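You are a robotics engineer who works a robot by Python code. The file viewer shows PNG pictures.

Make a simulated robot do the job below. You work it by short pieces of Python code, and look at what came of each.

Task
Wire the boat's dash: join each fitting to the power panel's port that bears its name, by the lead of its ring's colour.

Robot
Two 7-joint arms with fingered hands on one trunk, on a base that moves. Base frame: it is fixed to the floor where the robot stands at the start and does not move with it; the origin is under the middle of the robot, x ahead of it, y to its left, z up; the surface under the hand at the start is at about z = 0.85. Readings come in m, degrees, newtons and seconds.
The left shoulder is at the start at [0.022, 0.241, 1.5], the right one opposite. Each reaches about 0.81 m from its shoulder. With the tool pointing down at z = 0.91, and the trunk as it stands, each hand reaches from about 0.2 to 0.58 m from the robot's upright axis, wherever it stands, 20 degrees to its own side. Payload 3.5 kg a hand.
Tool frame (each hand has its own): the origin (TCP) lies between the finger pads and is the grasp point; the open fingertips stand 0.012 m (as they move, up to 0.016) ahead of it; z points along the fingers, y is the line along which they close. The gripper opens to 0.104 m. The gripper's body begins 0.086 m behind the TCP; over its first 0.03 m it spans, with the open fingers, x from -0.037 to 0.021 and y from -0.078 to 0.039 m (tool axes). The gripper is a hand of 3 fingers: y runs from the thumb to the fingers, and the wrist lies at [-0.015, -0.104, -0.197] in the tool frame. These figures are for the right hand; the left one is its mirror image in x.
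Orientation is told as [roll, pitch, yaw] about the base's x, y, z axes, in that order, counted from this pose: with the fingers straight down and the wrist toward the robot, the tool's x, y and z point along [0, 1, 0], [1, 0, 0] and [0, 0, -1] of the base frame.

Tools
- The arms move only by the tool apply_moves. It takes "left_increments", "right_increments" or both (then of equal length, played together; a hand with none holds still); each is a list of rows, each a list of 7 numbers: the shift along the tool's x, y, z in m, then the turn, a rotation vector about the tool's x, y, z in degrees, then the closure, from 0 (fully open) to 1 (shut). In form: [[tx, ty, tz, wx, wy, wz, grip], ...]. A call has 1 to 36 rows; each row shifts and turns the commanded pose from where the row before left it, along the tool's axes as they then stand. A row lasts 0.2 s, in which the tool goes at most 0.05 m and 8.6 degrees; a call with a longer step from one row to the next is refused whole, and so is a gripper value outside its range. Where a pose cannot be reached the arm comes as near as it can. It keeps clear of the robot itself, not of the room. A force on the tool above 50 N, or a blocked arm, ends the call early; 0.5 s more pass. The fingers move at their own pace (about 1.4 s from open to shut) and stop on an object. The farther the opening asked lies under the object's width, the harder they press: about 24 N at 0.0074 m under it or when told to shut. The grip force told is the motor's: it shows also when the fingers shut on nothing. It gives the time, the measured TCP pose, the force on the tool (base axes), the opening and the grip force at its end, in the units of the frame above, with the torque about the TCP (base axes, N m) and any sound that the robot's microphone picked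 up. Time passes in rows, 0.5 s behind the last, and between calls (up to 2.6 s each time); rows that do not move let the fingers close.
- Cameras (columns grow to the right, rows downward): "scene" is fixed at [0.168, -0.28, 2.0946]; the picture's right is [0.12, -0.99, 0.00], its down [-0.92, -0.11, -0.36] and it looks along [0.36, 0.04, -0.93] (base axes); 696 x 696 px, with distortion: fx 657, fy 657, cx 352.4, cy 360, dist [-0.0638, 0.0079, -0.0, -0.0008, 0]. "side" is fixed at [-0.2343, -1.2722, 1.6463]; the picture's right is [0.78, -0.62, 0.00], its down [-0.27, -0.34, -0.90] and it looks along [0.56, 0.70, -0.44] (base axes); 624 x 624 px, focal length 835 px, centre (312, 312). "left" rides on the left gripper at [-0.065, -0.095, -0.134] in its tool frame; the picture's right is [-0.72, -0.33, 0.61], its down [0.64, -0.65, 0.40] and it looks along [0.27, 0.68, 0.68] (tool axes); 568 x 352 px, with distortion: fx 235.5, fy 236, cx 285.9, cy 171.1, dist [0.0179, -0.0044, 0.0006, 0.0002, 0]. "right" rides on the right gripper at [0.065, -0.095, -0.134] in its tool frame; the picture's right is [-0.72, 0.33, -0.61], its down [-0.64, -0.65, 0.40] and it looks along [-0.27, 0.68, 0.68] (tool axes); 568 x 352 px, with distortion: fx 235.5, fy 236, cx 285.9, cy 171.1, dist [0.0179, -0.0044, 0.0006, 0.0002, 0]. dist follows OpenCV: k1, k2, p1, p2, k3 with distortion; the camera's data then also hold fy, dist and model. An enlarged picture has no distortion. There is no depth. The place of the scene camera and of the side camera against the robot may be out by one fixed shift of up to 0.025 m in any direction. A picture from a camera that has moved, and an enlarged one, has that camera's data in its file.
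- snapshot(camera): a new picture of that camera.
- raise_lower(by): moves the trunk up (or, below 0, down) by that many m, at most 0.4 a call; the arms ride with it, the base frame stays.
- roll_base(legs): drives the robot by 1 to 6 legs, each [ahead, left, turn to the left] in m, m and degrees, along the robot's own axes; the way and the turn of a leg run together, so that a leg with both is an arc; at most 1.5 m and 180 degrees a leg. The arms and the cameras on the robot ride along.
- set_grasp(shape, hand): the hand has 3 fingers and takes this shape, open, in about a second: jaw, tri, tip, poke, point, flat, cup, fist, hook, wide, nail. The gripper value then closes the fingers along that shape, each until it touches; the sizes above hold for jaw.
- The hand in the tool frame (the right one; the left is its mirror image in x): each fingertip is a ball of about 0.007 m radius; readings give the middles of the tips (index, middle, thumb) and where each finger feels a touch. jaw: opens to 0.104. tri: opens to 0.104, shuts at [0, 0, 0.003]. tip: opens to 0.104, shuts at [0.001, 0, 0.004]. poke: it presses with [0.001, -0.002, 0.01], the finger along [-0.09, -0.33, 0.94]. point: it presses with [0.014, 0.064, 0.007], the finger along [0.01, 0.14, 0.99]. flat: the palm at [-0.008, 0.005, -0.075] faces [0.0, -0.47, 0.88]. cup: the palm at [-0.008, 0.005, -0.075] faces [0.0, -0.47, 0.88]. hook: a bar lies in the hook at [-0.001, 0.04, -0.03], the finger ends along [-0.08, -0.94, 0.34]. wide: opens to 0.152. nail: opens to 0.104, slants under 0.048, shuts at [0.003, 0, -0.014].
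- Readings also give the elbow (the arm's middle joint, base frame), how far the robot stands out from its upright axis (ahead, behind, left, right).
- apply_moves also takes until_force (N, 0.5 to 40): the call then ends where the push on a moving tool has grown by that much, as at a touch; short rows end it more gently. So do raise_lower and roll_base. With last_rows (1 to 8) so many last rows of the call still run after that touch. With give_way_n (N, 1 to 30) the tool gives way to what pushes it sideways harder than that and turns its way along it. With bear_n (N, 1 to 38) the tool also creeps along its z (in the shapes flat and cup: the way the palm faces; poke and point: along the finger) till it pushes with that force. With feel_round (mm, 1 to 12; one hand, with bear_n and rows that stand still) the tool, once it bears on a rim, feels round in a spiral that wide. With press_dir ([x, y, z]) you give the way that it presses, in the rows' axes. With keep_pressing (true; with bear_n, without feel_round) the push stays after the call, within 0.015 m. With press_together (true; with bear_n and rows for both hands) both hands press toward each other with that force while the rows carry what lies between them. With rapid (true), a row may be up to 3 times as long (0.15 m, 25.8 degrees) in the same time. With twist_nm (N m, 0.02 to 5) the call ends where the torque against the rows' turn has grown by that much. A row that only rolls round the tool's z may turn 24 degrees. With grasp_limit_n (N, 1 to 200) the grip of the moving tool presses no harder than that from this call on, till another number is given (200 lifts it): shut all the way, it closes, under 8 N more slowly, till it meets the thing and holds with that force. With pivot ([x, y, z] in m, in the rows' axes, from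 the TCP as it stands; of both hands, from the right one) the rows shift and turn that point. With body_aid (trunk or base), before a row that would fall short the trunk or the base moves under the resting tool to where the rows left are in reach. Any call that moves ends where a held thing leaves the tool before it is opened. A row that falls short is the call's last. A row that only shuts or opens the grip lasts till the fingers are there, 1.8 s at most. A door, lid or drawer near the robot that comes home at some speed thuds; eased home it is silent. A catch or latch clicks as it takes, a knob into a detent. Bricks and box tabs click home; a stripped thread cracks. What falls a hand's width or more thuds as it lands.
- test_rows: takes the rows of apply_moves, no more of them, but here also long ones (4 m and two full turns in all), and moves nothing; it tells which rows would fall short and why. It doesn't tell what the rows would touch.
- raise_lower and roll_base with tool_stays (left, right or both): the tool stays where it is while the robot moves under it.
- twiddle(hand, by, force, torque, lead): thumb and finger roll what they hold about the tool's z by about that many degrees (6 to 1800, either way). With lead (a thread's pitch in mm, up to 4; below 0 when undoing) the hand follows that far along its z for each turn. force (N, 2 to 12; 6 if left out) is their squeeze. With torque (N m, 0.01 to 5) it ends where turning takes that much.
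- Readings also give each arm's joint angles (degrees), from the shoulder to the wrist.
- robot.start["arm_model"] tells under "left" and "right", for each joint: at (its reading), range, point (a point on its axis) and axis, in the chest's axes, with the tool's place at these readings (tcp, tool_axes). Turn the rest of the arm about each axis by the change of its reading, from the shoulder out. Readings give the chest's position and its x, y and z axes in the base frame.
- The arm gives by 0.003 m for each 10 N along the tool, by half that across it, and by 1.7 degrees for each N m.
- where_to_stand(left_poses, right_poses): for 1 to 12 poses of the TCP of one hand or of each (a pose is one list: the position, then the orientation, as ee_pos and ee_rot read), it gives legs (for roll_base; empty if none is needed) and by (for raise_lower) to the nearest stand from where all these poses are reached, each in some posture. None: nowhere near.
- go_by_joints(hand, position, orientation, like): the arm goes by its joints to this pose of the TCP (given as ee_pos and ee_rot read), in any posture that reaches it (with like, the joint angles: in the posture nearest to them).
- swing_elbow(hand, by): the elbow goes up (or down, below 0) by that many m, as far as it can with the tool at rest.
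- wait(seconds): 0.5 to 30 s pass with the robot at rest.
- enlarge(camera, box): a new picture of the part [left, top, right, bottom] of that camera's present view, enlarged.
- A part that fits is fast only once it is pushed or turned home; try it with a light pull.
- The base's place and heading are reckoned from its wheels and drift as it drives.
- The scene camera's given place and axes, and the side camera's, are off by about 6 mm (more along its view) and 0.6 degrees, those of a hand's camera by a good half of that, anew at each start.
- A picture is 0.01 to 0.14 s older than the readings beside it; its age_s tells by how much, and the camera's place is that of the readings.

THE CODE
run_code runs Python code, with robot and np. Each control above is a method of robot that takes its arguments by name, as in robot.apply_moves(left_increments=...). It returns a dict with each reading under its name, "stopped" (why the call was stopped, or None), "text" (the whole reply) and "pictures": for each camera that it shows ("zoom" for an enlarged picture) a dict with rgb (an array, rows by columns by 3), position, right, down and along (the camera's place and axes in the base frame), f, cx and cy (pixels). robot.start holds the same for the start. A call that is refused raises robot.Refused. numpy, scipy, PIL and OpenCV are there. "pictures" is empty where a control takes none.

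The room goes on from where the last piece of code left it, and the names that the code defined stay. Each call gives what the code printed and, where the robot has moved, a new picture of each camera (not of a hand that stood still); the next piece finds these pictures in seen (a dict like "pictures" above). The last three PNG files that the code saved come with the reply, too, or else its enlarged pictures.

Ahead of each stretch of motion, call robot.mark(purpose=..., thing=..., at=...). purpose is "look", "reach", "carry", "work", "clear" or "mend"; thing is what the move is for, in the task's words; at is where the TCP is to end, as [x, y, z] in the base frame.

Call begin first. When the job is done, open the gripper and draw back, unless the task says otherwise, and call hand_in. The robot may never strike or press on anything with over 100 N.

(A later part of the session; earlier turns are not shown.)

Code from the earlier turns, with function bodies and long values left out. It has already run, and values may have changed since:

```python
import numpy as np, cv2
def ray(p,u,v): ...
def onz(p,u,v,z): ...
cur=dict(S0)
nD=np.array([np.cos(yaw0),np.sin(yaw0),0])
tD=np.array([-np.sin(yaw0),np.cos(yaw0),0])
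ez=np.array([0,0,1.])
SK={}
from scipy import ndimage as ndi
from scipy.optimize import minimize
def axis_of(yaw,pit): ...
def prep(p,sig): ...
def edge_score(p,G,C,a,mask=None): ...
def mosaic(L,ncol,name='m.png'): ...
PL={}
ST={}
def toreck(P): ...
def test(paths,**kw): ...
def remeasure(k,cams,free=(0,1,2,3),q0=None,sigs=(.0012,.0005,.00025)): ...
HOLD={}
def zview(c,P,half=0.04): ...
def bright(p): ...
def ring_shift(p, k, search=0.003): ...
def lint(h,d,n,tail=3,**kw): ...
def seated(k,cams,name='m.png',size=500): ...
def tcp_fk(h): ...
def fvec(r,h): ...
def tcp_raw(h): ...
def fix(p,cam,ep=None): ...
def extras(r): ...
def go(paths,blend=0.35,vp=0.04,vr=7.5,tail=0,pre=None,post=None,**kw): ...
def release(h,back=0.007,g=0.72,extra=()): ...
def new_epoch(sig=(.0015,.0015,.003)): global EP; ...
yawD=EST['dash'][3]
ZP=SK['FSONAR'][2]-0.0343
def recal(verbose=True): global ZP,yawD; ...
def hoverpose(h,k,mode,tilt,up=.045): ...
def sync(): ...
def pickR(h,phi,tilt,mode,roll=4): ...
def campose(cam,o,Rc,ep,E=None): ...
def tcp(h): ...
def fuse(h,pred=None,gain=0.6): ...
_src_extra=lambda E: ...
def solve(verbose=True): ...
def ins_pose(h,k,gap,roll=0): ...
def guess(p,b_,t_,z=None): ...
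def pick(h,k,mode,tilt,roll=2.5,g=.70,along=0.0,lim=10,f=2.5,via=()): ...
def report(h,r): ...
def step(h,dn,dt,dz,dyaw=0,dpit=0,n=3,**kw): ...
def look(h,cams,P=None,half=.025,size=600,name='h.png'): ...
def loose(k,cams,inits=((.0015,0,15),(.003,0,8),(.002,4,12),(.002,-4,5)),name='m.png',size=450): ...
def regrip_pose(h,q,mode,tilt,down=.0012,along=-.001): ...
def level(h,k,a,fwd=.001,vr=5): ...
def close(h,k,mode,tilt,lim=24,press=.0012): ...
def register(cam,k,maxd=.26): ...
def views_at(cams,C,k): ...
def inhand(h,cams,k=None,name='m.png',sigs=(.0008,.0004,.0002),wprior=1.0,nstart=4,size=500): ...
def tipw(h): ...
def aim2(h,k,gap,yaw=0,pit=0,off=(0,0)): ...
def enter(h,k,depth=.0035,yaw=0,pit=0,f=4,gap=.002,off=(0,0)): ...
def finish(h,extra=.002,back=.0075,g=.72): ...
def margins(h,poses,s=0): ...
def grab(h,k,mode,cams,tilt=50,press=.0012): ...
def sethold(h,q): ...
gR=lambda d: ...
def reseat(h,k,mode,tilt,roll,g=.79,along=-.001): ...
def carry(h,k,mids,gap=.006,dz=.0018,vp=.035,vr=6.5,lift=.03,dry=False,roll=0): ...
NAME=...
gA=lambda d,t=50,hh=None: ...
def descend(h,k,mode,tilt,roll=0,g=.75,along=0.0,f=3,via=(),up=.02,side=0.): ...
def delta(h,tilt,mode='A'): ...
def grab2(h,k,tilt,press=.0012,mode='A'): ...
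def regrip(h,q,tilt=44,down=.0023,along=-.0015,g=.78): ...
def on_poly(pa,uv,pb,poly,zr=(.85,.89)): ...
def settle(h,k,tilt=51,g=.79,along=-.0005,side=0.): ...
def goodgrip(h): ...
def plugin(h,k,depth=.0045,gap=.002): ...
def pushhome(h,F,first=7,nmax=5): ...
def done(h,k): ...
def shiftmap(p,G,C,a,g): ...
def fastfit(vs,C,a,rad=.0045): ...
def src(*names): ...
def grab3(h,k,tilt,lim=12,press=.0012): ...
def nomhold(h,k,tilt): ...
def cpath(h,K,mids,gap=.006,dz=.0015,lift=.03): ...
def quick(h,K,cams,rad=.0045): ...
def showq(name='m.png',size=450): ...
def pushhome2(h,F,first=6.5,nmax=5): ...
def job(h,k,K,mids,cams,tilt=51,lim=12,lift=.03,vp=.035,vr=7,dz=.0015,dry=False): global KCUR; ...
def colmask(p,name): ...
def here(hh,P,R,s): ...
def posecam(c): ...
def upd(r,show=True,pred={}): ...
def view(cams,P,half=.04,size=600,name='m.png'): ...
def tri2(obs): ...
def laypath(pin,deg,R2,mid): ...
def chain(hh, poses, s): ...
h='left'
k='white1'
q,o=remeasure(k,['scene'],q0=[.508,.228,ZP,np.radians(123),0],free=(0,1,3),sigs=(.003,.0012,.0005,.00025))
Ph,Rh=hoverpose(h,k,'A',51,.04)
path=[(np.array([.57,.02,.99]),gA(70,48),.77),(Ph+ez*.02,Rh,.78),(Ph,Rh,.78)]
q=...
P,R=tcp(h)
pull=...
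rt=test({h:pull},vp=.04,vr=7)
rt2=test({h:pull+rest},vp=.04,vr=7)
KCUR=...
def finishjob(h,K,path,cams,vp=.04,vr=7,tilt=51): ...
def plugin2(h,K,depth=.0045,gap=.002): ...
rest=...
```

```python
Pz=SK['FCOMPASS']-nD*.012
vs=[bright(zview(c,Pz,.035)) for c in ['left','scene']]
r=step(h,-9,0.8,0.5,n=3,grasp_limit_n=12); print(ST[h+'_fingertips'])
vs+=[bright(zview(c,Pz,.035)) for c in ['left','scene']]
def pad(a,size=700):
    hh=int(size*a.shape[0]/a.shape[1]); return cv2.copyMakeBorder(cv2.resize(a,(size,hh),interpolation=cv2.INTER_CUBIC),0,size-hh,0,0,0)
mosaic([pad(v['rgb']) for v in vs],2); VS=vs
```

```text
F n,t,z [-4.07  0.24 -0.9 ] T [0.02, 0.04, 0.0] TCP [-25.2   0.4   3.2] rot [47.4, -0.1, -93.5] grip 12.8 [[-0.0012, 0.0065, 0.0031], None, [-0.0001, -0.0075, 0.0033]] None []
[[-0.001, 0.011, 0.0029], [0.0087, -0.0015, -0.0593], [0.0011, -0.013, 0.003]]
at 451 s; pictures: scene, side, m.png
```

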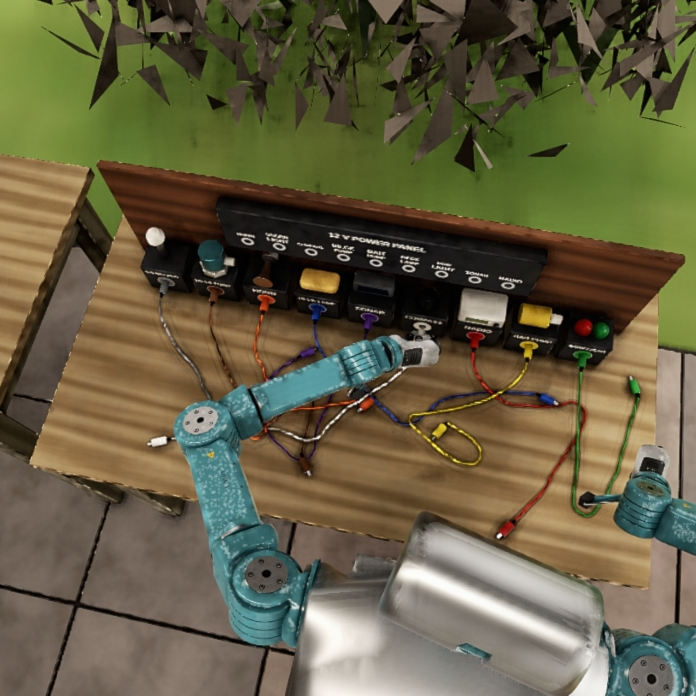

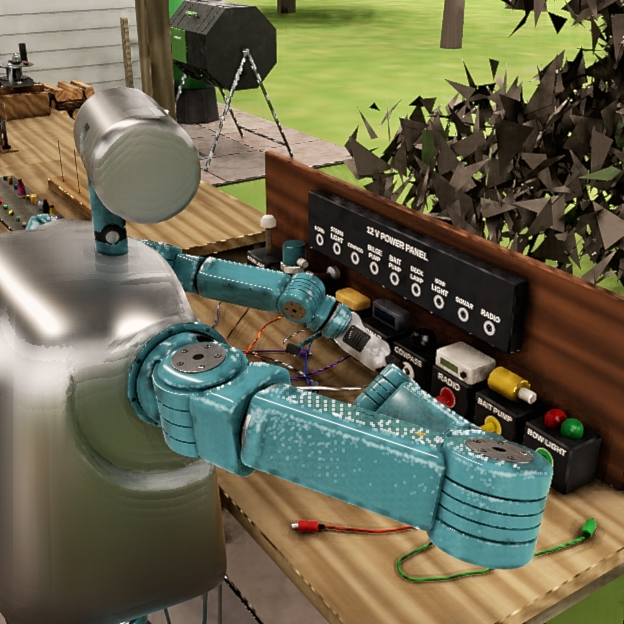

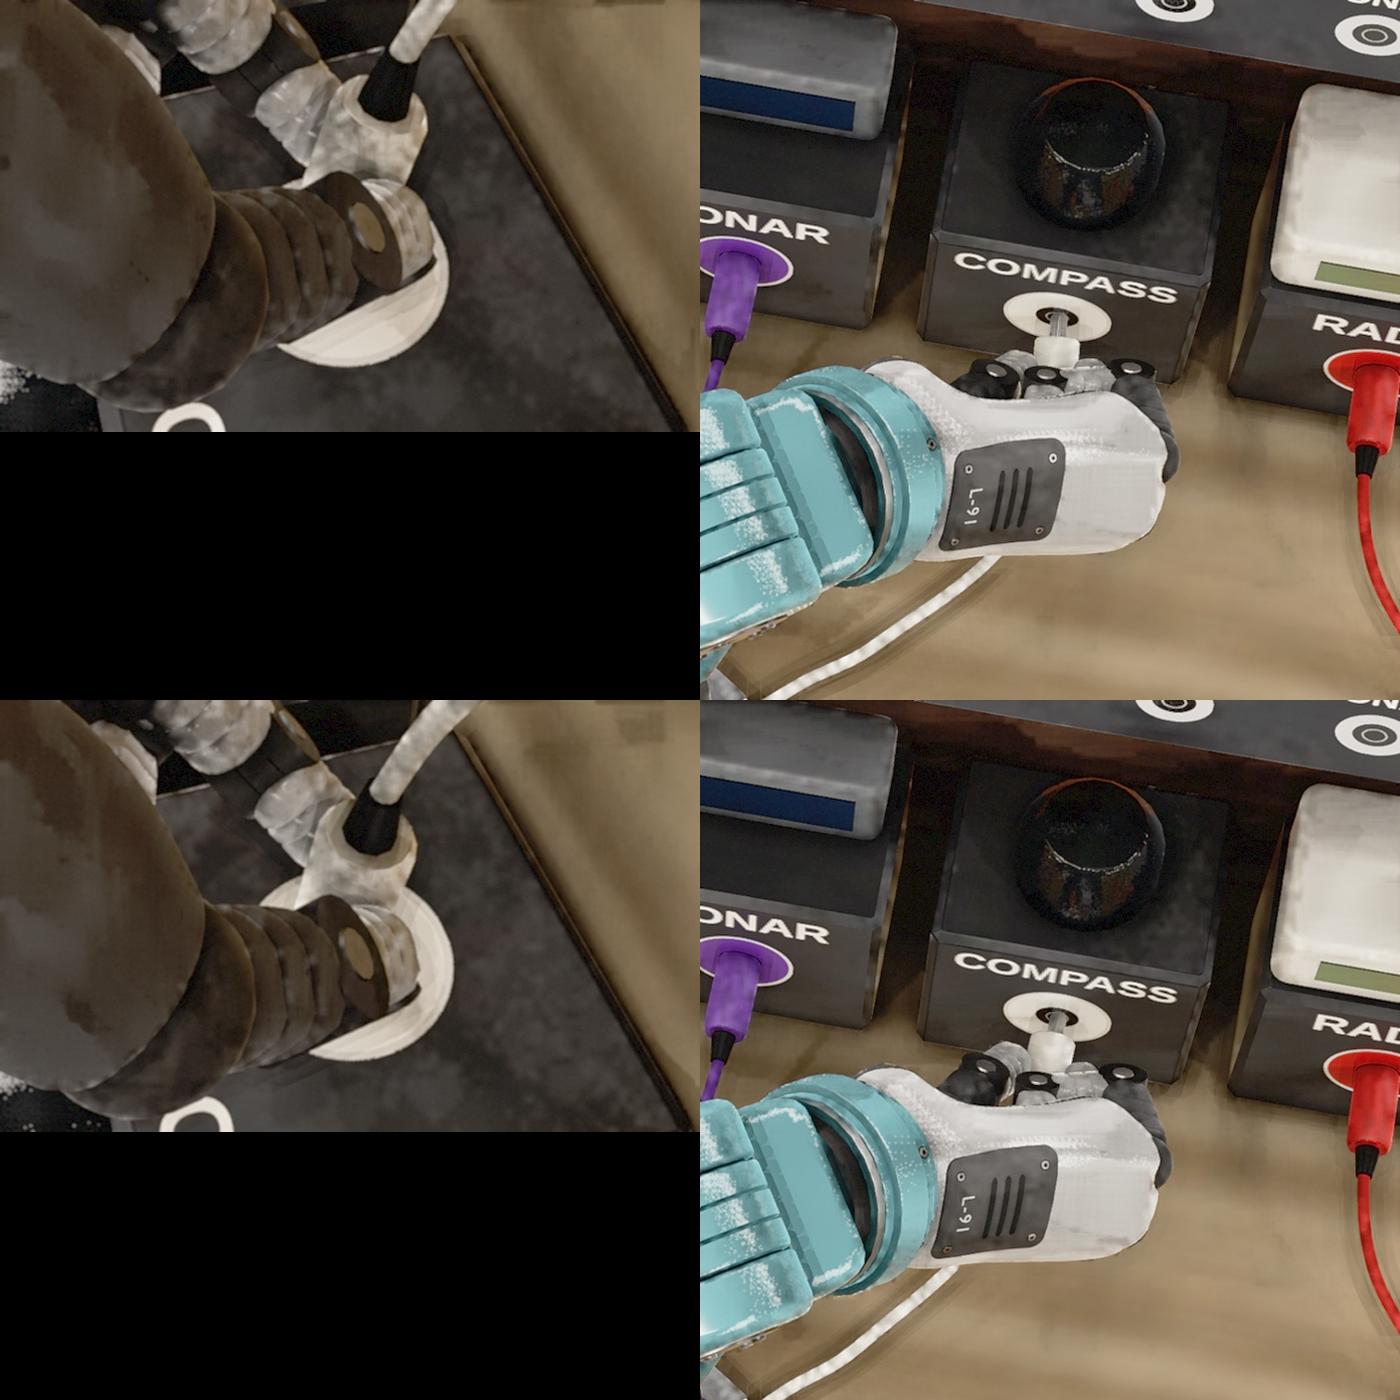

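```python
vs=VS[2:]; K='FCOMPASS'
v0,sh,s=ring_shift(vs[0],K,.003); print(sh*1000,s)
res=[]
for dpt,pt in [(0,6),(0,12),(1.5,18),(0,24)]:
    a=axis_of(yawD,np.radians(pt)); C=SK[K]-a*(.023-dpt*1e-3)
    q,s=fastfit([v0,vs[1]],C,a,.003); res.append((s,q)); d=q[:3]+axis_of(*q[3:])*.023-SK[K]
    print('%.3f'%s,np.round(np.array([d@nD,d@tD,d[2]])*1000,1),np.round(np.degrees([q[3]-yawD,q[4]]),1))
res.sort(key=lambda t:-t[0]); q=res[0][1]; LASTQ=([v0,vs[1]],q); showq(size=700); print(np.round((tcp(h)[0]-q[:3])*1000,1))
```

```text
[-0.4337 -0.6731  0.8158] 0.12552442663775687
0.228 [ 0.5 -0.5  3.7] [-3.4  8.7]
0.227 [ 0.7 -0.6  3.1] [-3.3  8. ]
0.158 [ 1.8 -0.3  3.4] [-1.3 18.4]
0.159 [ 2.  -0.5  3.6] [-2.5 26.5]
[-3.  -0.2  3.1]
at 451 s; pictures: m.png
```

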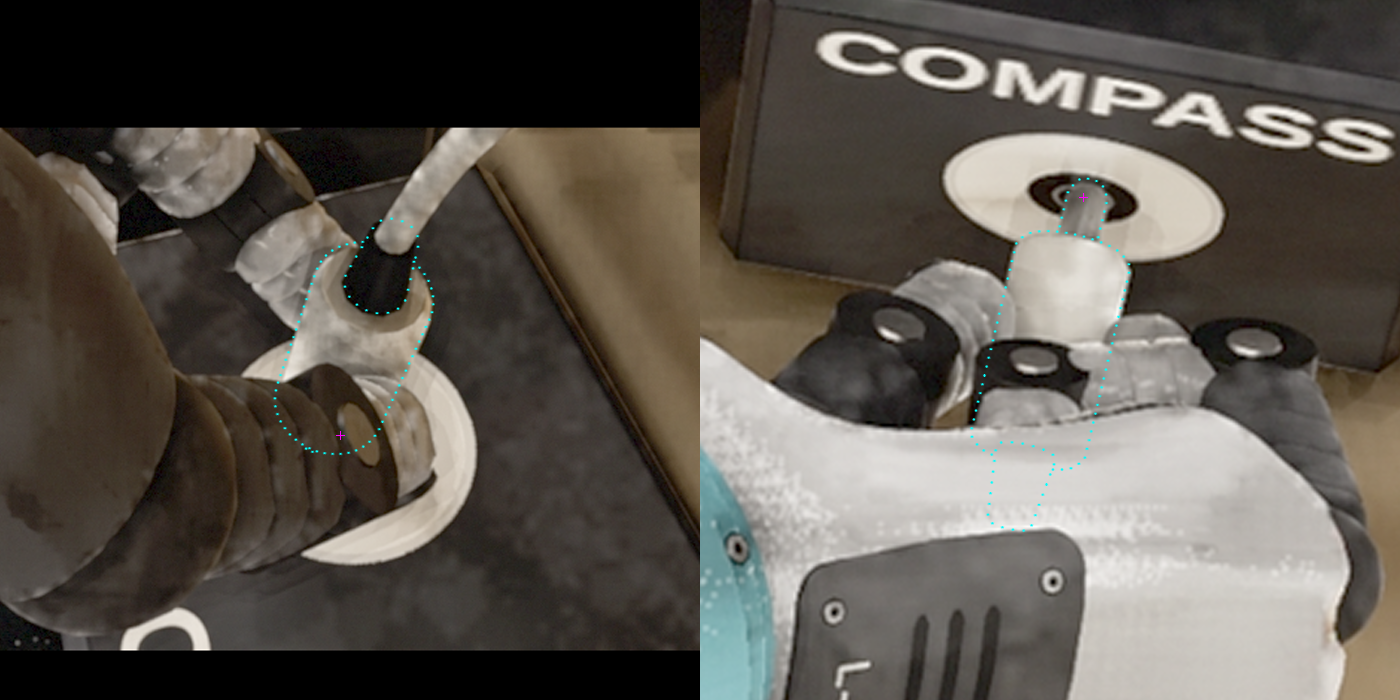

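```python
q[2]-=.0003; sethold(h,q); HOLD[h]['tilt']=40
P,R=tcp(h); P1,R1=aim2(h,K,.005)
robot.mark(purpose='mend',thing=NAME[K]+': level it and aim again',at=toreck(P1))
r=go({h:[(P-nD*.005,R,1.),(P1,R1,1.)]},vp=.005,vr=3,tail=1); print(ST[h+'_fingertips'],ST.get(h+'_touch')); delta(h,40)
q,s,d=quick(h,K,['left','scene'],.003); showq(size=700)
```

```text
>> left_touch: [[-0.0003, 0.0069, 0.0029], -, [0.0001, -0.0084, 0.0031]]
left t 452.6 P [ 0.7097 -0.3467  0.8952] rot [ 39.    0.5 -90. ] F [-0.1, -0.7, 0.3] open 0.0129 grip 5.4 q [69.7, 37.0, -76.4, 93.8, 55.3, -37.5, -37.6] stop: None
   err mm [ 0.6  0.8 -0.2] deg [ 0.12 -0.34  0.06] 7 rows; elbow [0.4367, -0.0173, 1.0808]
[[-0.0013, 0.0126, 0.0048], [0.0093, -0.0018, -0.0581], [0.0011, -0.013, 0.003]] [[-0.0003, 0.0069, 0.0029], None, [0.0001, -0.0084, 0.0031]]
touch down 2.4 tips down 3.1
 reg left [ 0.3 -0.2  0.8] 0.13
fit 0.255 tip-socket [-3.7 -0.5  2.6] yaw,pitch off [-1.6  2.7] shift [ 0.8 -0.8  1.8] below TCP 2.0
at 453 s; pictures: scene, left, side, m.png
```

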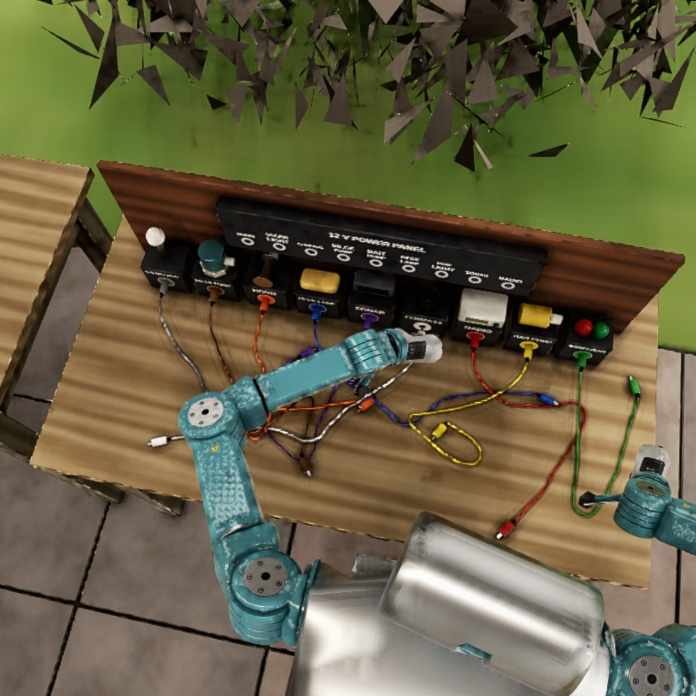

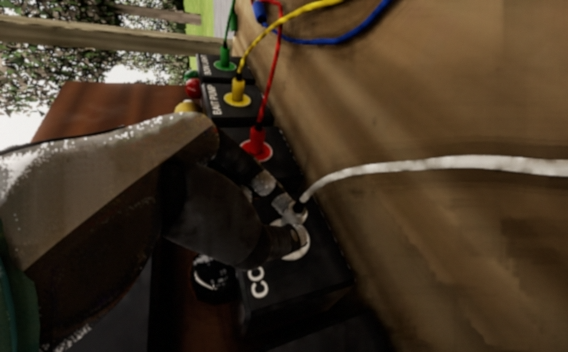

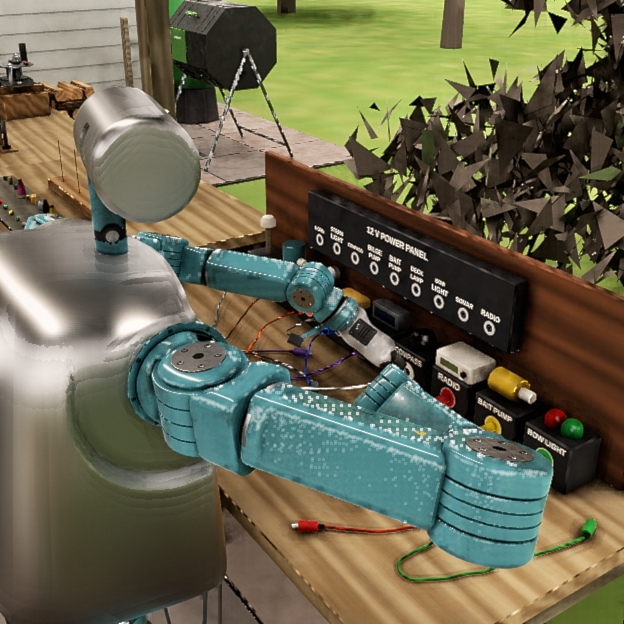

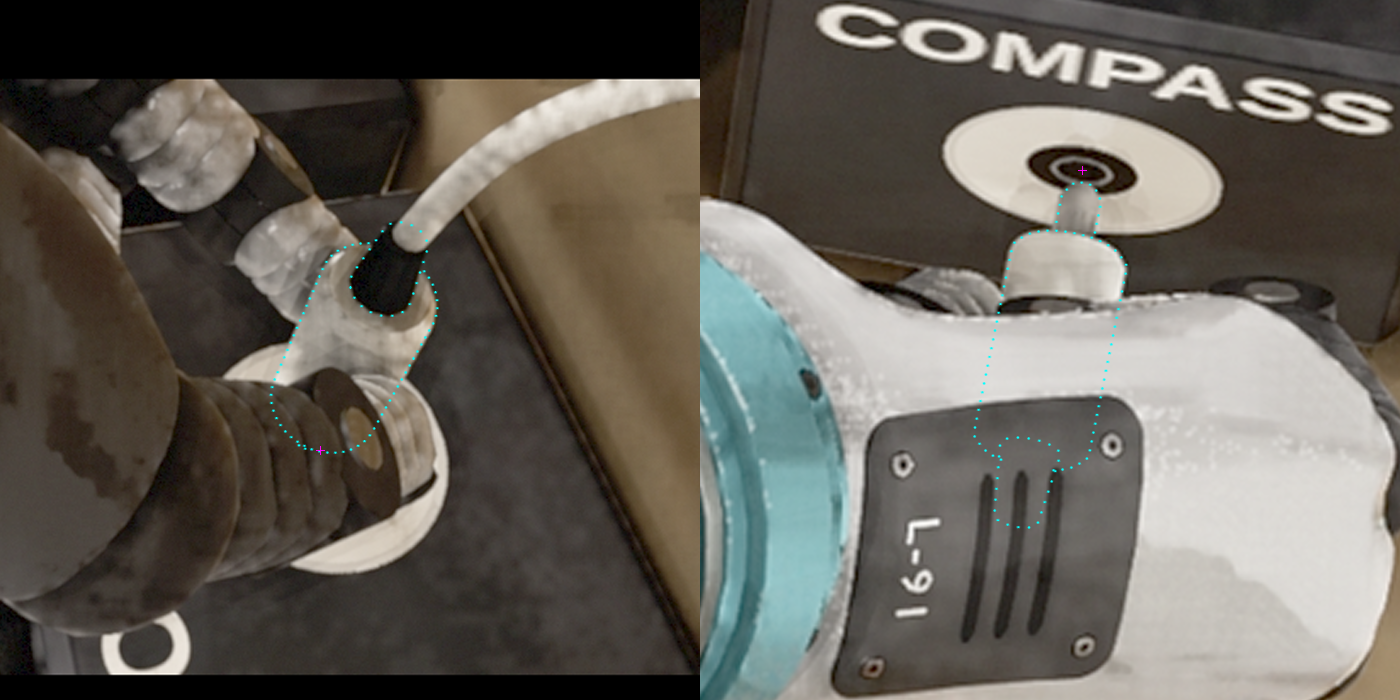

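```python
q[2]+=.0007; sethold(h,q)
robot.mark(purpose='work',thing=NAME[K]+': push it home',at=toreck(aim2(h,K,-.009)[0]))
r=enter(h,K,.0055,yaw=-.7,pit=1.0,gap=.002,f=5.5); delta(h,38)
q,s,d=quick(h,K,['left','scene'],.003); showq(size=700)
```

```text
F n,t,z [-4.28 -0.59  0.04] T [0.0, -0.01, -0.02] TCP [-21.2  -1.6   2. ] rot [37.1, 0.6, -89.7] grip 12.3 [[-0.0012, 0.0084, 0.0028], None, [-0.0006, -0.0068, 0.0018]] None []
touch down 2.4 tips down 2.0
 reg left [-2.2 -0.8 -2.3] 0.08
fit 0.217 tip-socket [ 3.6 -0.8 -2. ] yaw,pitch off [ 0.7 -0. ] shift [-1.4  0.8 -2.7] below TCP 4.0
at 455 s; pictures: scene, left, side, m.png
```

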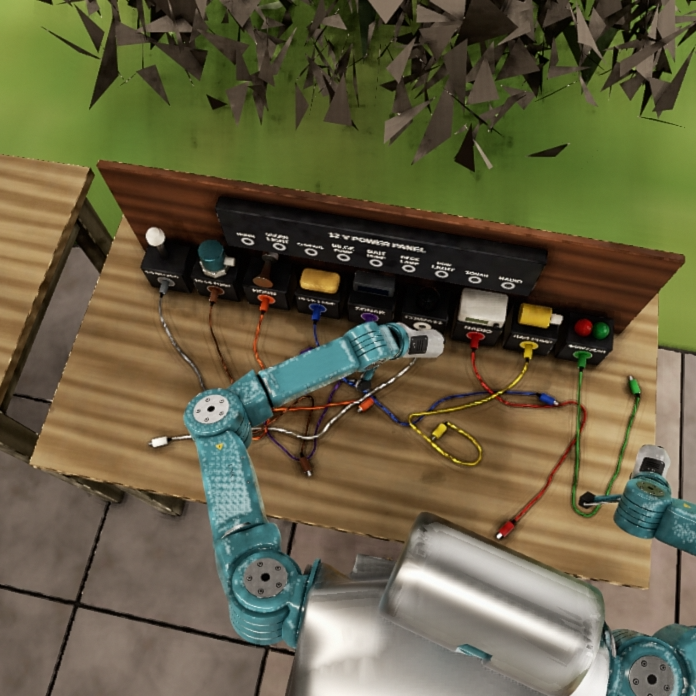

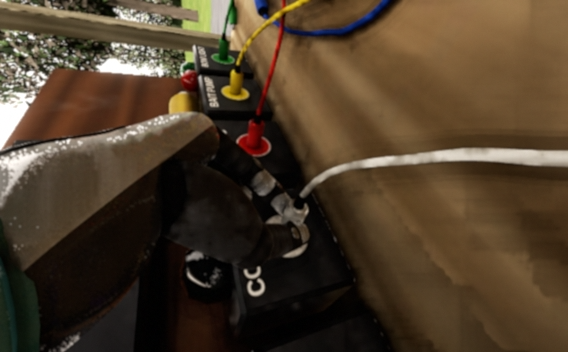

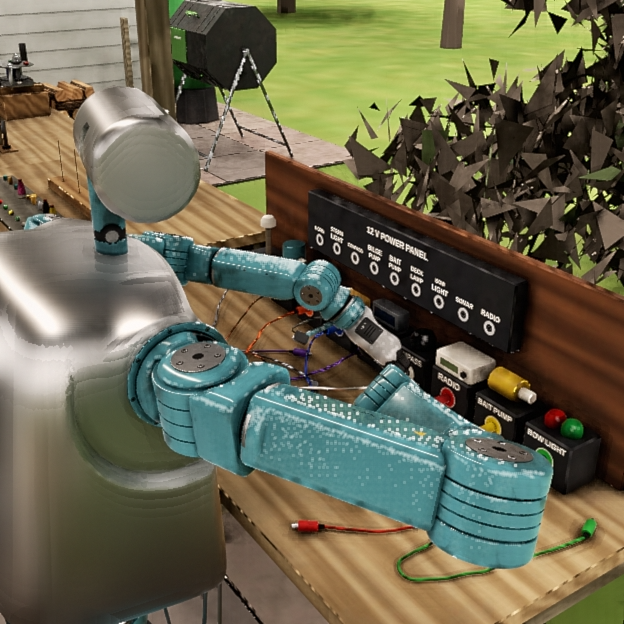

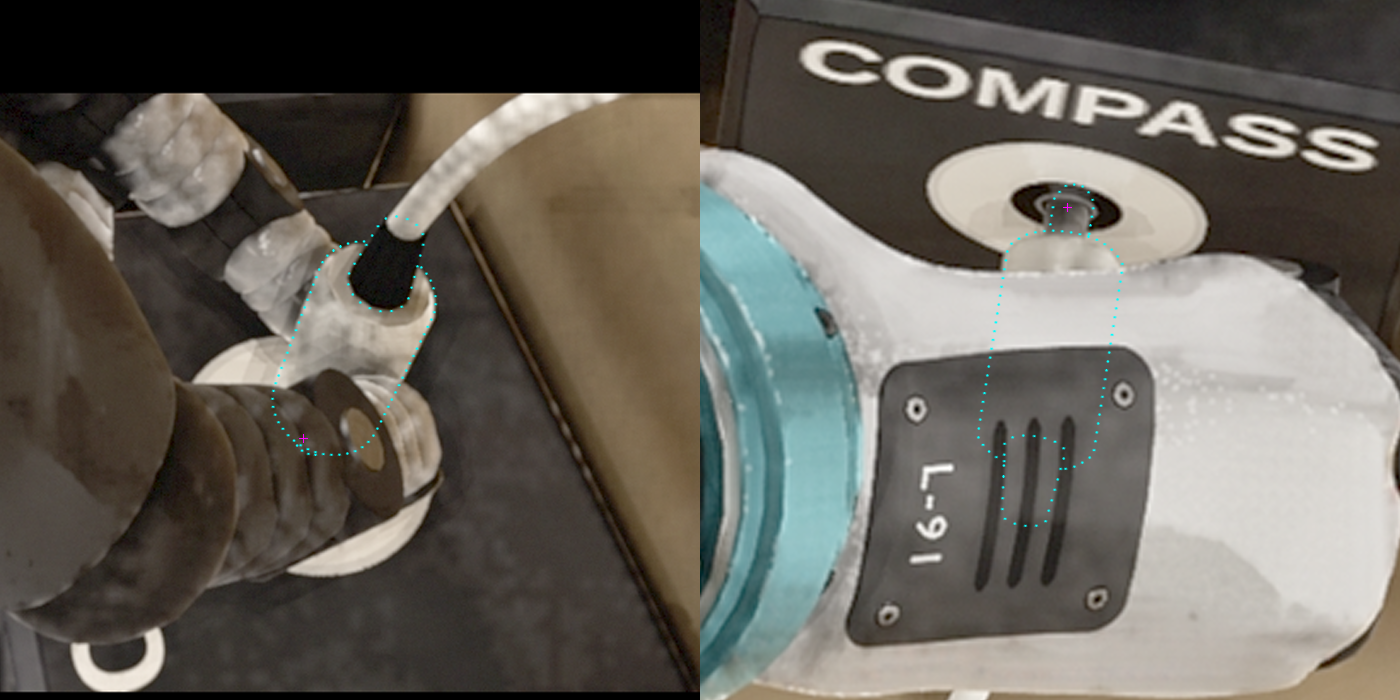

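```python
ok=pushhome2(h,[-4.3,-.59,.04],first=6.5); print(ok)
if ok: done(h,K)
view(['left','scene'],SK[K]-nD*.012,.035,700)
```

```text
F n,t,z [-11.32  -0.65   0.93] T [-0.01, 0.03, -0.04] TCP [-20.5  -1.7   1.9] rot [36.8, 0.5, -89.8] grip 24.0 [[-0.0014, 0.0071, 0.0034], None, [-0.002, -0.0085, 0.0031]] None []
F n,t,z [-13.83  -0.69   0.1 ] T [0.03, 0.06, -0.03] TCP [-18.   -2.6   3.1] rot [36.7, 0.5, -89.8] grip 24.5 [[-0.001, 0.0074, 0.0032], None, [-0.0019, -0.0087, 0.002]] None []
False
at 458 s; pictures: scene, left, side, m.png
```

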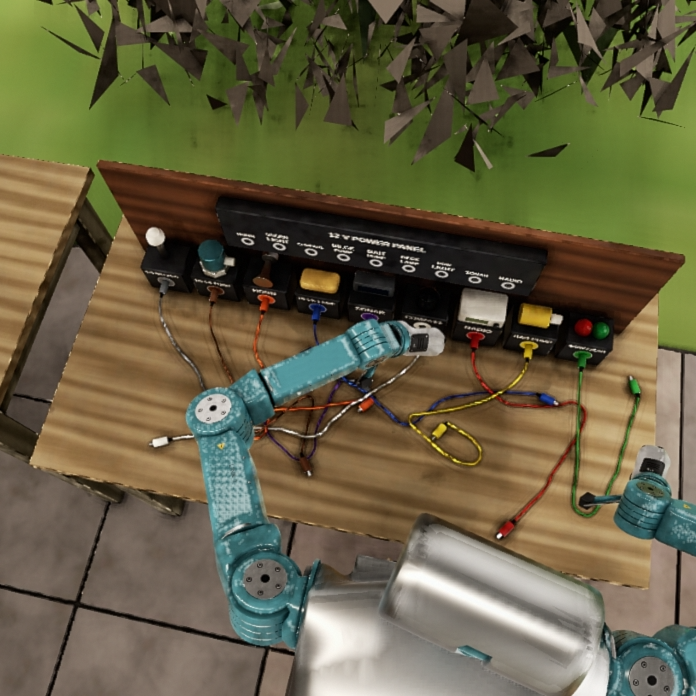

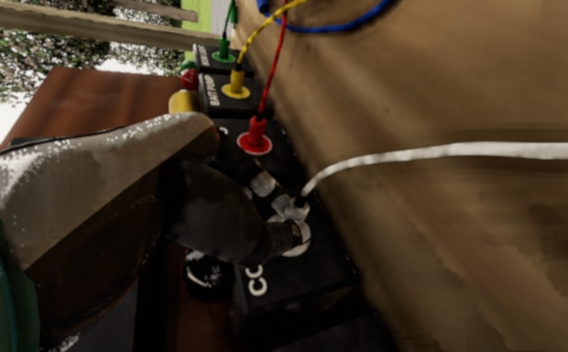

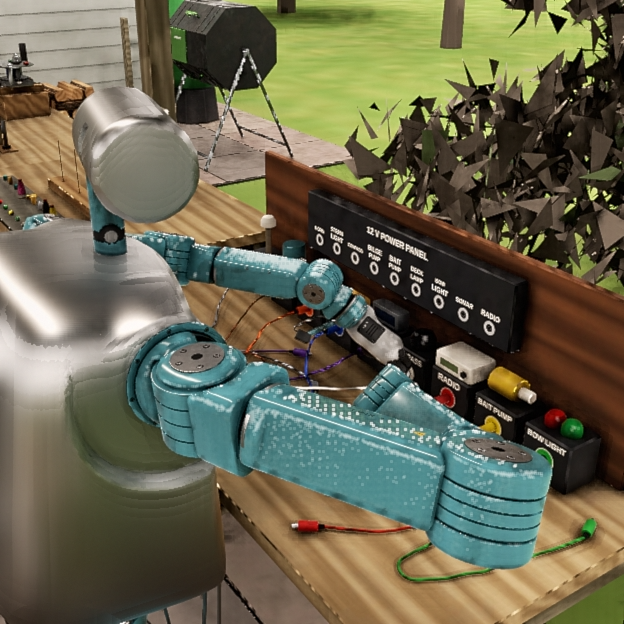

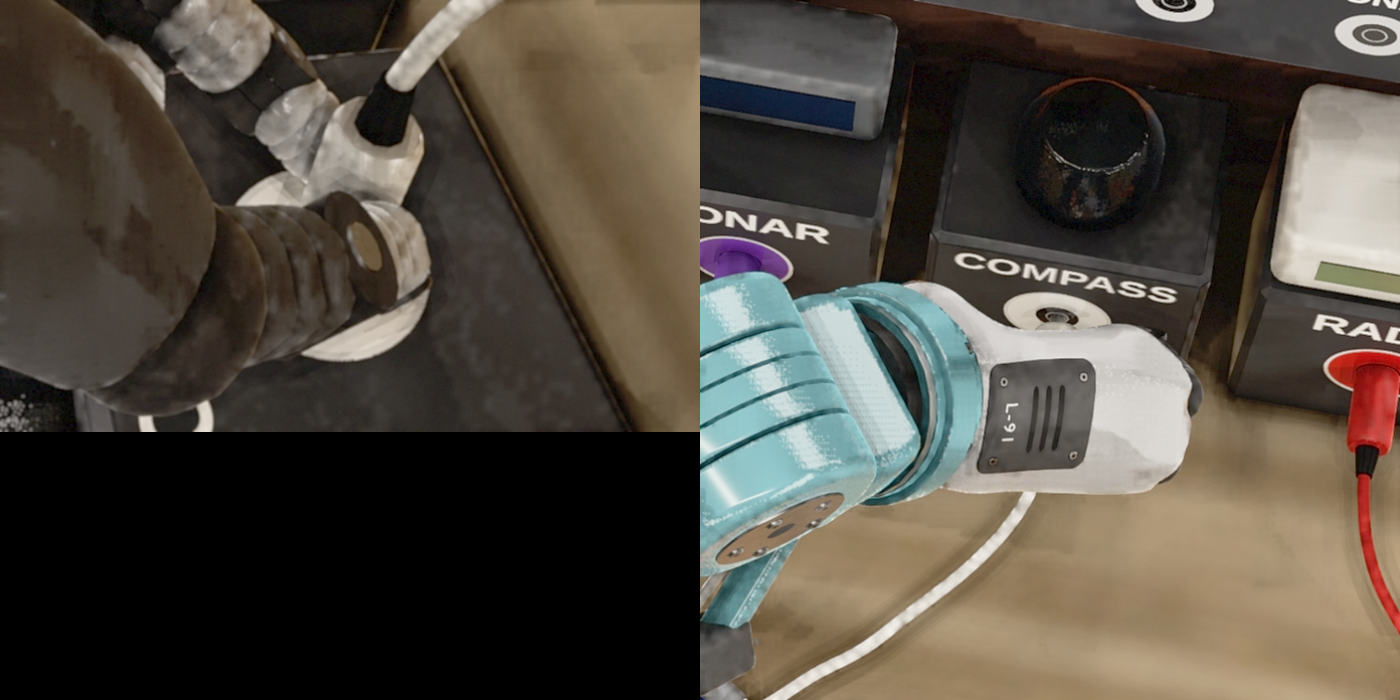

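```python
vs=[bright(zview(c,SK[K]-nD*.012,.035)) for c in ['left','scene']]
res=[]
for dpt,pt in [(3,0),(4,6),(4,-6),(2,-3)]:
    a=axis_of(yawD,np.radians(pt)); C=SK[K]-a*(.023-dpt*1e-3)
    q,s=fastfit(vs,C,a,.003); res.append((s,q)); d=q[:3]+axis_of(*q[3:])*.023-SK[K]
    print('%.3f'%s,np.round(np.array([d@nD,d@tD,d[2]])*1000,1),np.round(np.degrees([q[3]-yawD,q[4]]),1))
res.sort(key=lambda t:-t[0]); q=res[0][1]; LASTQ=(vs,q); showq(size=700); print(np.round((tcp(h)[0]-q[:3])*1000,1), ST[h+'_fingertips'])
```

```text
0.209 [ 4.4 -1.3 -1.7] [ 1.4 -2. ]
0.201 [ 4.3 -0.6  0.1] [2.6 0.9]
0.213 [ 4.5 -1.4 -3.1] [ 1.1 -4.3]
0.213 [ 4.6 -1.3 -2.9] [ 1.4 -3.9]
[ 0.4 -0.8  4.5] [[-0.0013, 0.0104, 0.0032], [0.0093, -0.0018, -0.0581], [-0.0023, -0.0121, 0.0031]]
at 458 s; pictures: m.png
```

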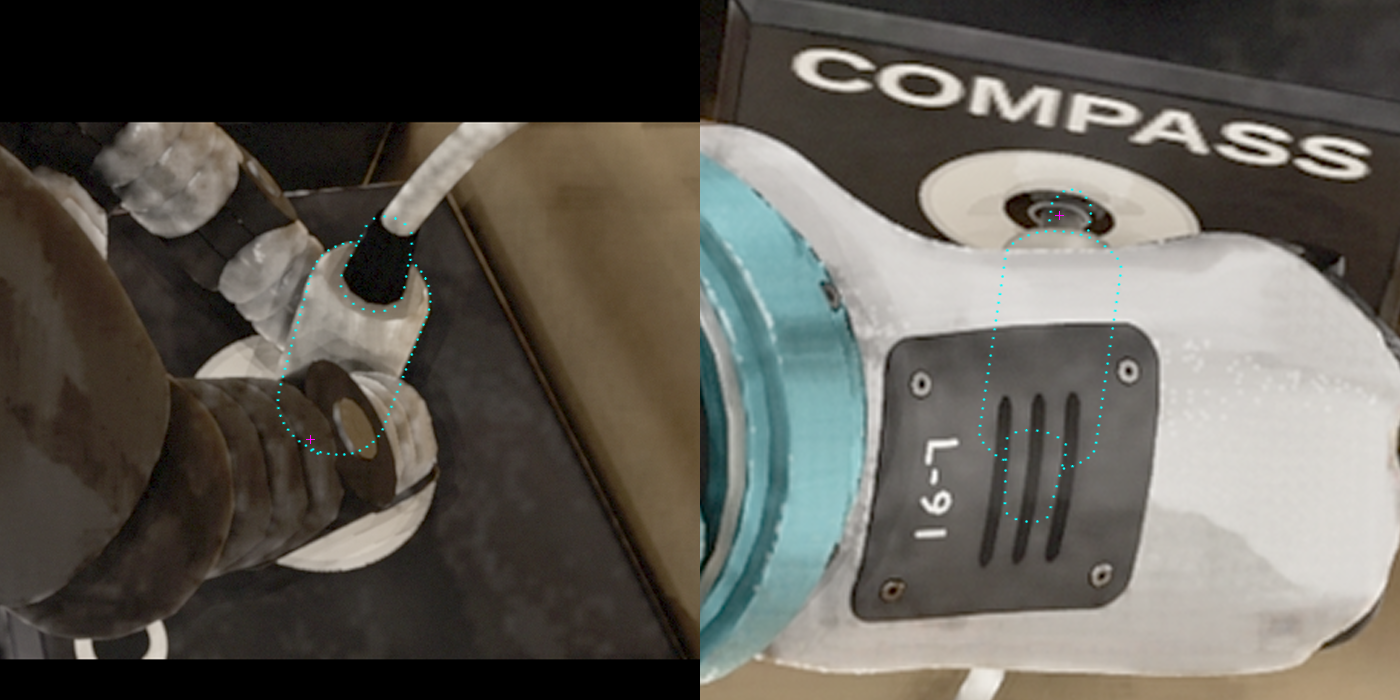

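```python
r=step(h,-.5,1.7,0,dyaw=-2,n=3)
ok='heard: snap' in r['text']
if not ok:
    F=fvec(r,h)
    if F[0]>-12.5:
        r=step(h,float(np.clip((13.5+F[0])*.9,1,4)),0,0,n=3); ok='heard: snap' in r['text']
print(ok,ST[h+'_fingertips'])
if ok: ST['Fn']=fvec(r,h)[0]; done(h,K)
view(['left','scene'],SK[K]-nD*.012,.035,700)
```

```text
F n,t,z [-11.5   -1.34  -0.16] T [-0.02, 0.05, -0.01] TCP [-18.3  -1.9   2.7] rot [37.0, 0.6, -91.5] grip 24.4 [[-0.0008, 0.0071, 0.003], None, [-0.0006, -0.0072, 0.0032]] None []
F n,t,z [-10.05  -0.53   0.36] T [-0.01, 0.0, -0.01] TCP [-14.1  -0.4   2.3] rot [36.8, 0.5, -91.7] grip 24.1 [[-0.0003, 0.0074, 0.0029], None, [-0.0016, -0.0069, 0.0024]] None ['heard: snap']
True [[-0.0013, 0.0104, 0.0032], [0.0093, -0.0018, -0.0581], [0.0004, -0.0115, 0.0013]]
left t 462.3 P [ 0.7231 -0.3461  0.8936] rot [ 37.1   0.7 -91.3] F [0.5, 0.5, 0.1] open 0.029 grip 0.0 q [71.6, 35.4, -77.0, 88.4, 64.3, -37.1, -45.6] stop: None
at 462 s; pictures: scene, left, side, m.png
```

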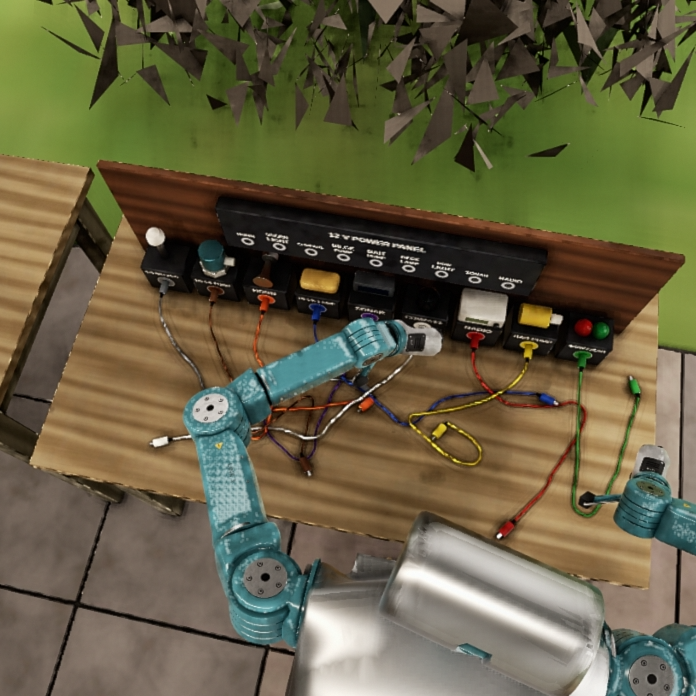

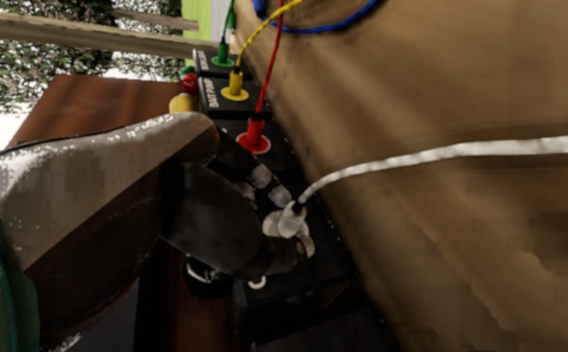

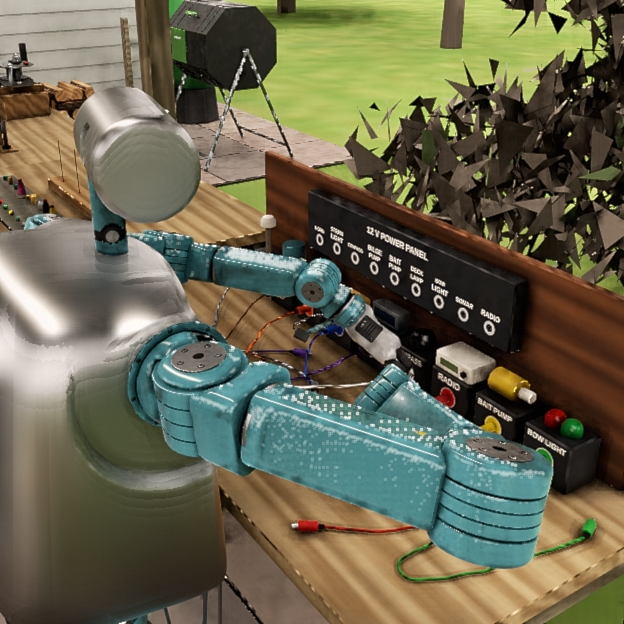

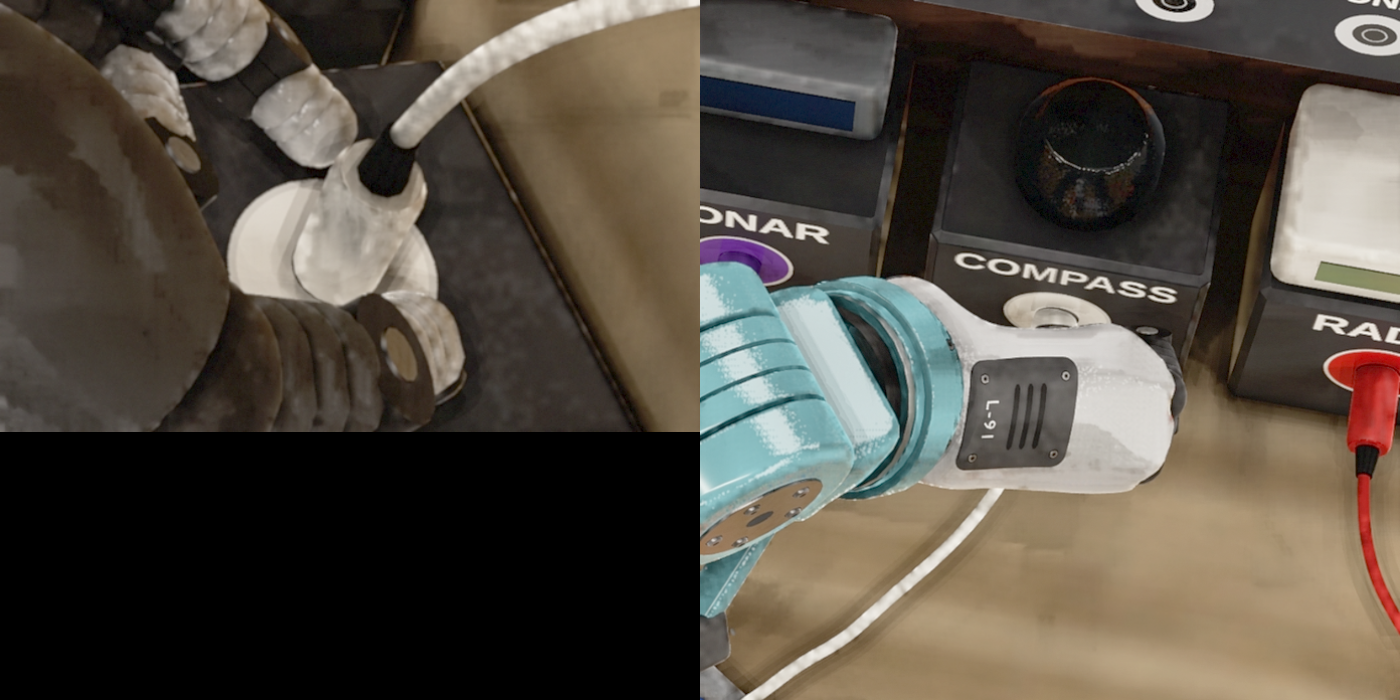

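```python
def fastfit2(vs,C,a,C0,sig=(.003,.002,.0012),rad=.0045):
    Mx=np.stack([nD/sig[0],tD/sig[1],ez/sig[2]])
    g=np.arange(-.007,.00701,.0005); u=np.arange(-rad,rad+1e-5,.0005); D=np.stack(np.meshgrid(u,u,u,indexing='ij'),-1).reshape(-1,3)
    tot=-0.004*(((D+C-C0)@Mx.T)**2).sum(1); Gs=[]
    for p in vs:
        if 'G' not in p: p['G']=prep(p,max(.8,.0005*p['f']/((C-p['position'])@p['along'])))
        G=p['G']; Gs.append(G)
        M,J=shiftmap(p,G,C,a,g); s=(D@J.T-g[0])/.0005; tot=tot+ndi.map_coordinates(M,s.T,order=1,mode='nearest')
    q=np.r_[C+D[np.argmax(tot)],np.arctan2(a[1],a[0]),np.arcsin(a[2])]; q0=q.copy(); sc=np.array([.001,.001,.001,.05,.05])
    def f(x):
        qq=q+x*sc; ax=axis_of(qq[3],qq[4])
        return -sum(edge_score(p,G,qq[:3],ax) for p,G in zip(vs,Gs))+.003*((Mx@(qq[:3]-C0))**2).sum()+.002*((qq[3]-q0[3])/.06)**2
    s=minimize(f,np.zeros(5),method='Nelder-Mead',options=dict(initial_simplex=np.vstack([np.zeros(5),np.eye(5)*.8]),xatol=.06,fatol=3e-4,maxfev=170))
    return q+s.x*sc,-s.fun/len(vs)
def kinC(h):
    P,R=tcp(h); H=HOLD[h]; f=ST[h+'_fingertips']; t=ST.get(h+'_touch'); m=(np.array(f[0])+f[2])/2
    if t and t[0] is not None and t[2] is not None:
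        d=(np.array(t[0])+t[2])/2-m; d[1]=0; m=m+d
    return P+R@(m+H['a']*((H['c']-m)@H['a']))
def quick(h,K,cams,rad=.0045,pits=(0,6,12),reg=True):
    P,R=tcp(h); H=HOLD[h]; C=kinC(h); a=R@H['a']; vs=[]; sh=np.zeros(3)
    for c in cams:
        v=dict(zview(c,C+a*.008))
        if c in('left','right') and reg:
            s_=register(c,K,maxd=.07 if K[0]=='P' else .12); v['position']=v['position']+s_
            if c==h: sh=s_
        vs.append(bright(v))
    C=C+sh; yw,pt=np.arctan2(a[1],a[0]),np.arcsin(a[2])
    res=sorted([fastfit2(vs,C,axis_of(yw,pt+np.radians(p)),C,rad=rad) for p in pits],key=lambda t:-t[1])
    for q,s in res:
        d=q[:3]+axis_of(*q[3:])*.023-SK[K]; e=q[:3]-C
        print('fit %.3f'%s,'tip-socket',np.round(np.array([d@nD,d@tD,d[2]])*1000,1),'yaw,pitch off',np.round(np.degrees([q[3]-yawD,q[4]]),1),'vs fingers',np.round(np.array([e@nD,e@tD,e[2]])*1000,1))
    q,s=res[0]; globals()['LASTQ']=(vs,q); return q,s,np.linalg.norm(q[:3]-C)
def pushhome2(h,F,first=6.5,nmax=5):
    sg=1 if h=='left' else -1; F=np.array(F,float); db=lambda x:np.sign(x)*max(0,abs(x)-.6)
    for i in range(nmax):
        dn=first if i==0 else float(np.clip((13.5+F[0])*.8,1,4))
        dt=float(np.clip(db(F[1])*.7,-1.2,1.2))+sg*.08*dn*(i==0); dz=float(np.clip(db(F[2])*.6,-1.2,1.2))+.04*dn*(i==0)
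        r=step(h,dn,dt,dz,n=max(2,int(np.ceil(dn/1.4))),grasp_limit_n=24)
        if 'heard: snap' in r['text']: ST['Fn']=fvec(r,h)[0] if h+'_mean force' in r else -9; return True
        if r['stopped']: return False
        F=np.array(fvec(r,h)); f=ST[h+'_fingertips']
        if F[0]>-3 or abs(f[0][0]-f[2][0])>.006: return False
        if F[0]<-13: return False
    return False
def plugin2(h,K,q,depth=.005,gap=.002):
    sg=1 if h=='right' else -1
    robot.mark(purpose='work',thing=NAME[K]+': push it home',at=toreck(aim2(h,K,-.009)[0]))
    P,R=tcp(h); skew=np.degrees(np.arcsin((R.T@axis_of(*q[3:]))[1]))*sg     # >0: plug points left of the hand's heading
    r=enter(h,K,depth,yaw=float(np.clip(.4*skew,-1.2,1.2)),pit=0,gap=gap,f=5.5); delta(h,HOLD[h]['tilt'])
    if r['stopped'] or h+'_mean force' not in r: return False
    F=np.array(fvec(r,h))
    if F[0]<-4.6 or F[0]>-1.5: print('entry force odd'); return False
    return pushhome2(h,F)
def finishjob(h,K,path,cams,vp=.04,vr=7,tilt=51,auto=True):
    robot.mark(purpose='carry',thing=NAME[K],at=toreck(path[-1][0]))
    r=go({h:path},vp=vp,vr=vr,tail=1); print(ST[h+'_fingertips'],ST.get(h+'_touch')); delta(h,tilt)
    if r['stopped'] or 'out of reach' in r['text']: return 'stopped'
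    t=ST.get(h+'_touch')
    if not(t and t[0] is not None and t[2] is not None): return 'lost'
    q,s,d=quick(h,K,cams)
    if not auto or s<.19 or d>.005 or abs(q[3]-yawD)>.14 or abs(q[4])>.2: showq(size=600); return 'fit?'
    sethold(h,q); ok=plugin2(h,K,q)
    if ok: done(h,K)
    showq(size=600); return 'done' if ok else 'notin'
def job(h,k,K,mids,cams,tilt=51,lim=12,lift=.03,vp=.035,vr=7,dz=0.,dry=False,auto=True,gap=.008):
    global KCUR
    KCUR=K; nomhold(h,k,tilt); rt=test({h:cpath(h,K,mids,gap=gap,dz=dz,lift=lift)},vp=vp,vr=vr)
    if dry or 'every row is in reach' not in rt['text']: return 'unreach'
    if not grab3(h,k,tilt,lim): return 'nogrip'
    return finishjob(h,K,cpath(h,K,mids,gap=gap,dz=dz,lift=lift),cams,vp,vr,tilt,auto)
def pickpath(h,k,tilt=51,g=.79,along=-.0005,up=.02,side=0.):
    q=PL[k]; C=np.r_[q[:2],ZP]; a=axis_of(q[3],0); R=pickR(h,q[3],tilt,'A',0); G=C+a*along-R@np.array([0,-.0006+side,.003])
    return [(G+ez*up,R,g),(G+ez*.0055,R,g)]
h='left';k='white2'; sync()
B=onz(fix(cur['scene'],'scene'),159,442,ZP) if False else None
p=fix(cur['scene'],'scene'); d=ray(p,159.5,441.5); d=np.array(d[-1] if isinstance(d,tuple) else d); B=p['position']+d*(ZP-p['position'][2])/d[2]; print(B)
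def onT(u,v,z=None,c='scene'):
    p=fix(cur[c],c); d=ray(p,u,v); d=np.array(d[-1] if isinstance(d,tuple) else d); return p['position']+d*((ZP if z is None else z)-p['position'][2])/d[2]
q,o=remeasure(k,['scene'],q0=[B[0],B[1],ZP,np.radians(105),0],free=(0,1,3),sigs=(.003,.0012,.0005,.00025)); PL[k]=q; mosaic(o,1)
P,R=tcp(h)
via=[(P-nD*.025+ez*.04,R,.74),(np.array([.60,-.12,1.0]),gA(45,45),.78)]
rt=test({h:via+pickpath(h,k,up=.035)},vp=.04,vr=7)
```

```text
[0.4554 0.1399 0.8573]
white2 ['scene'] [0.4553 0.1369 0.8573] [110.3   0. ] score 0.59 moved mm [-0.1 -3.   0. ]
20 rows: every row is in reach | left fingertips at the last pose, as now bent (base frame): [[0.479, 0.143, 0.863], [0.467, 0.101, 0.902], [0.438, 0.126, 0.864]]
at 462 s; pictures: scene, side, m.png
```

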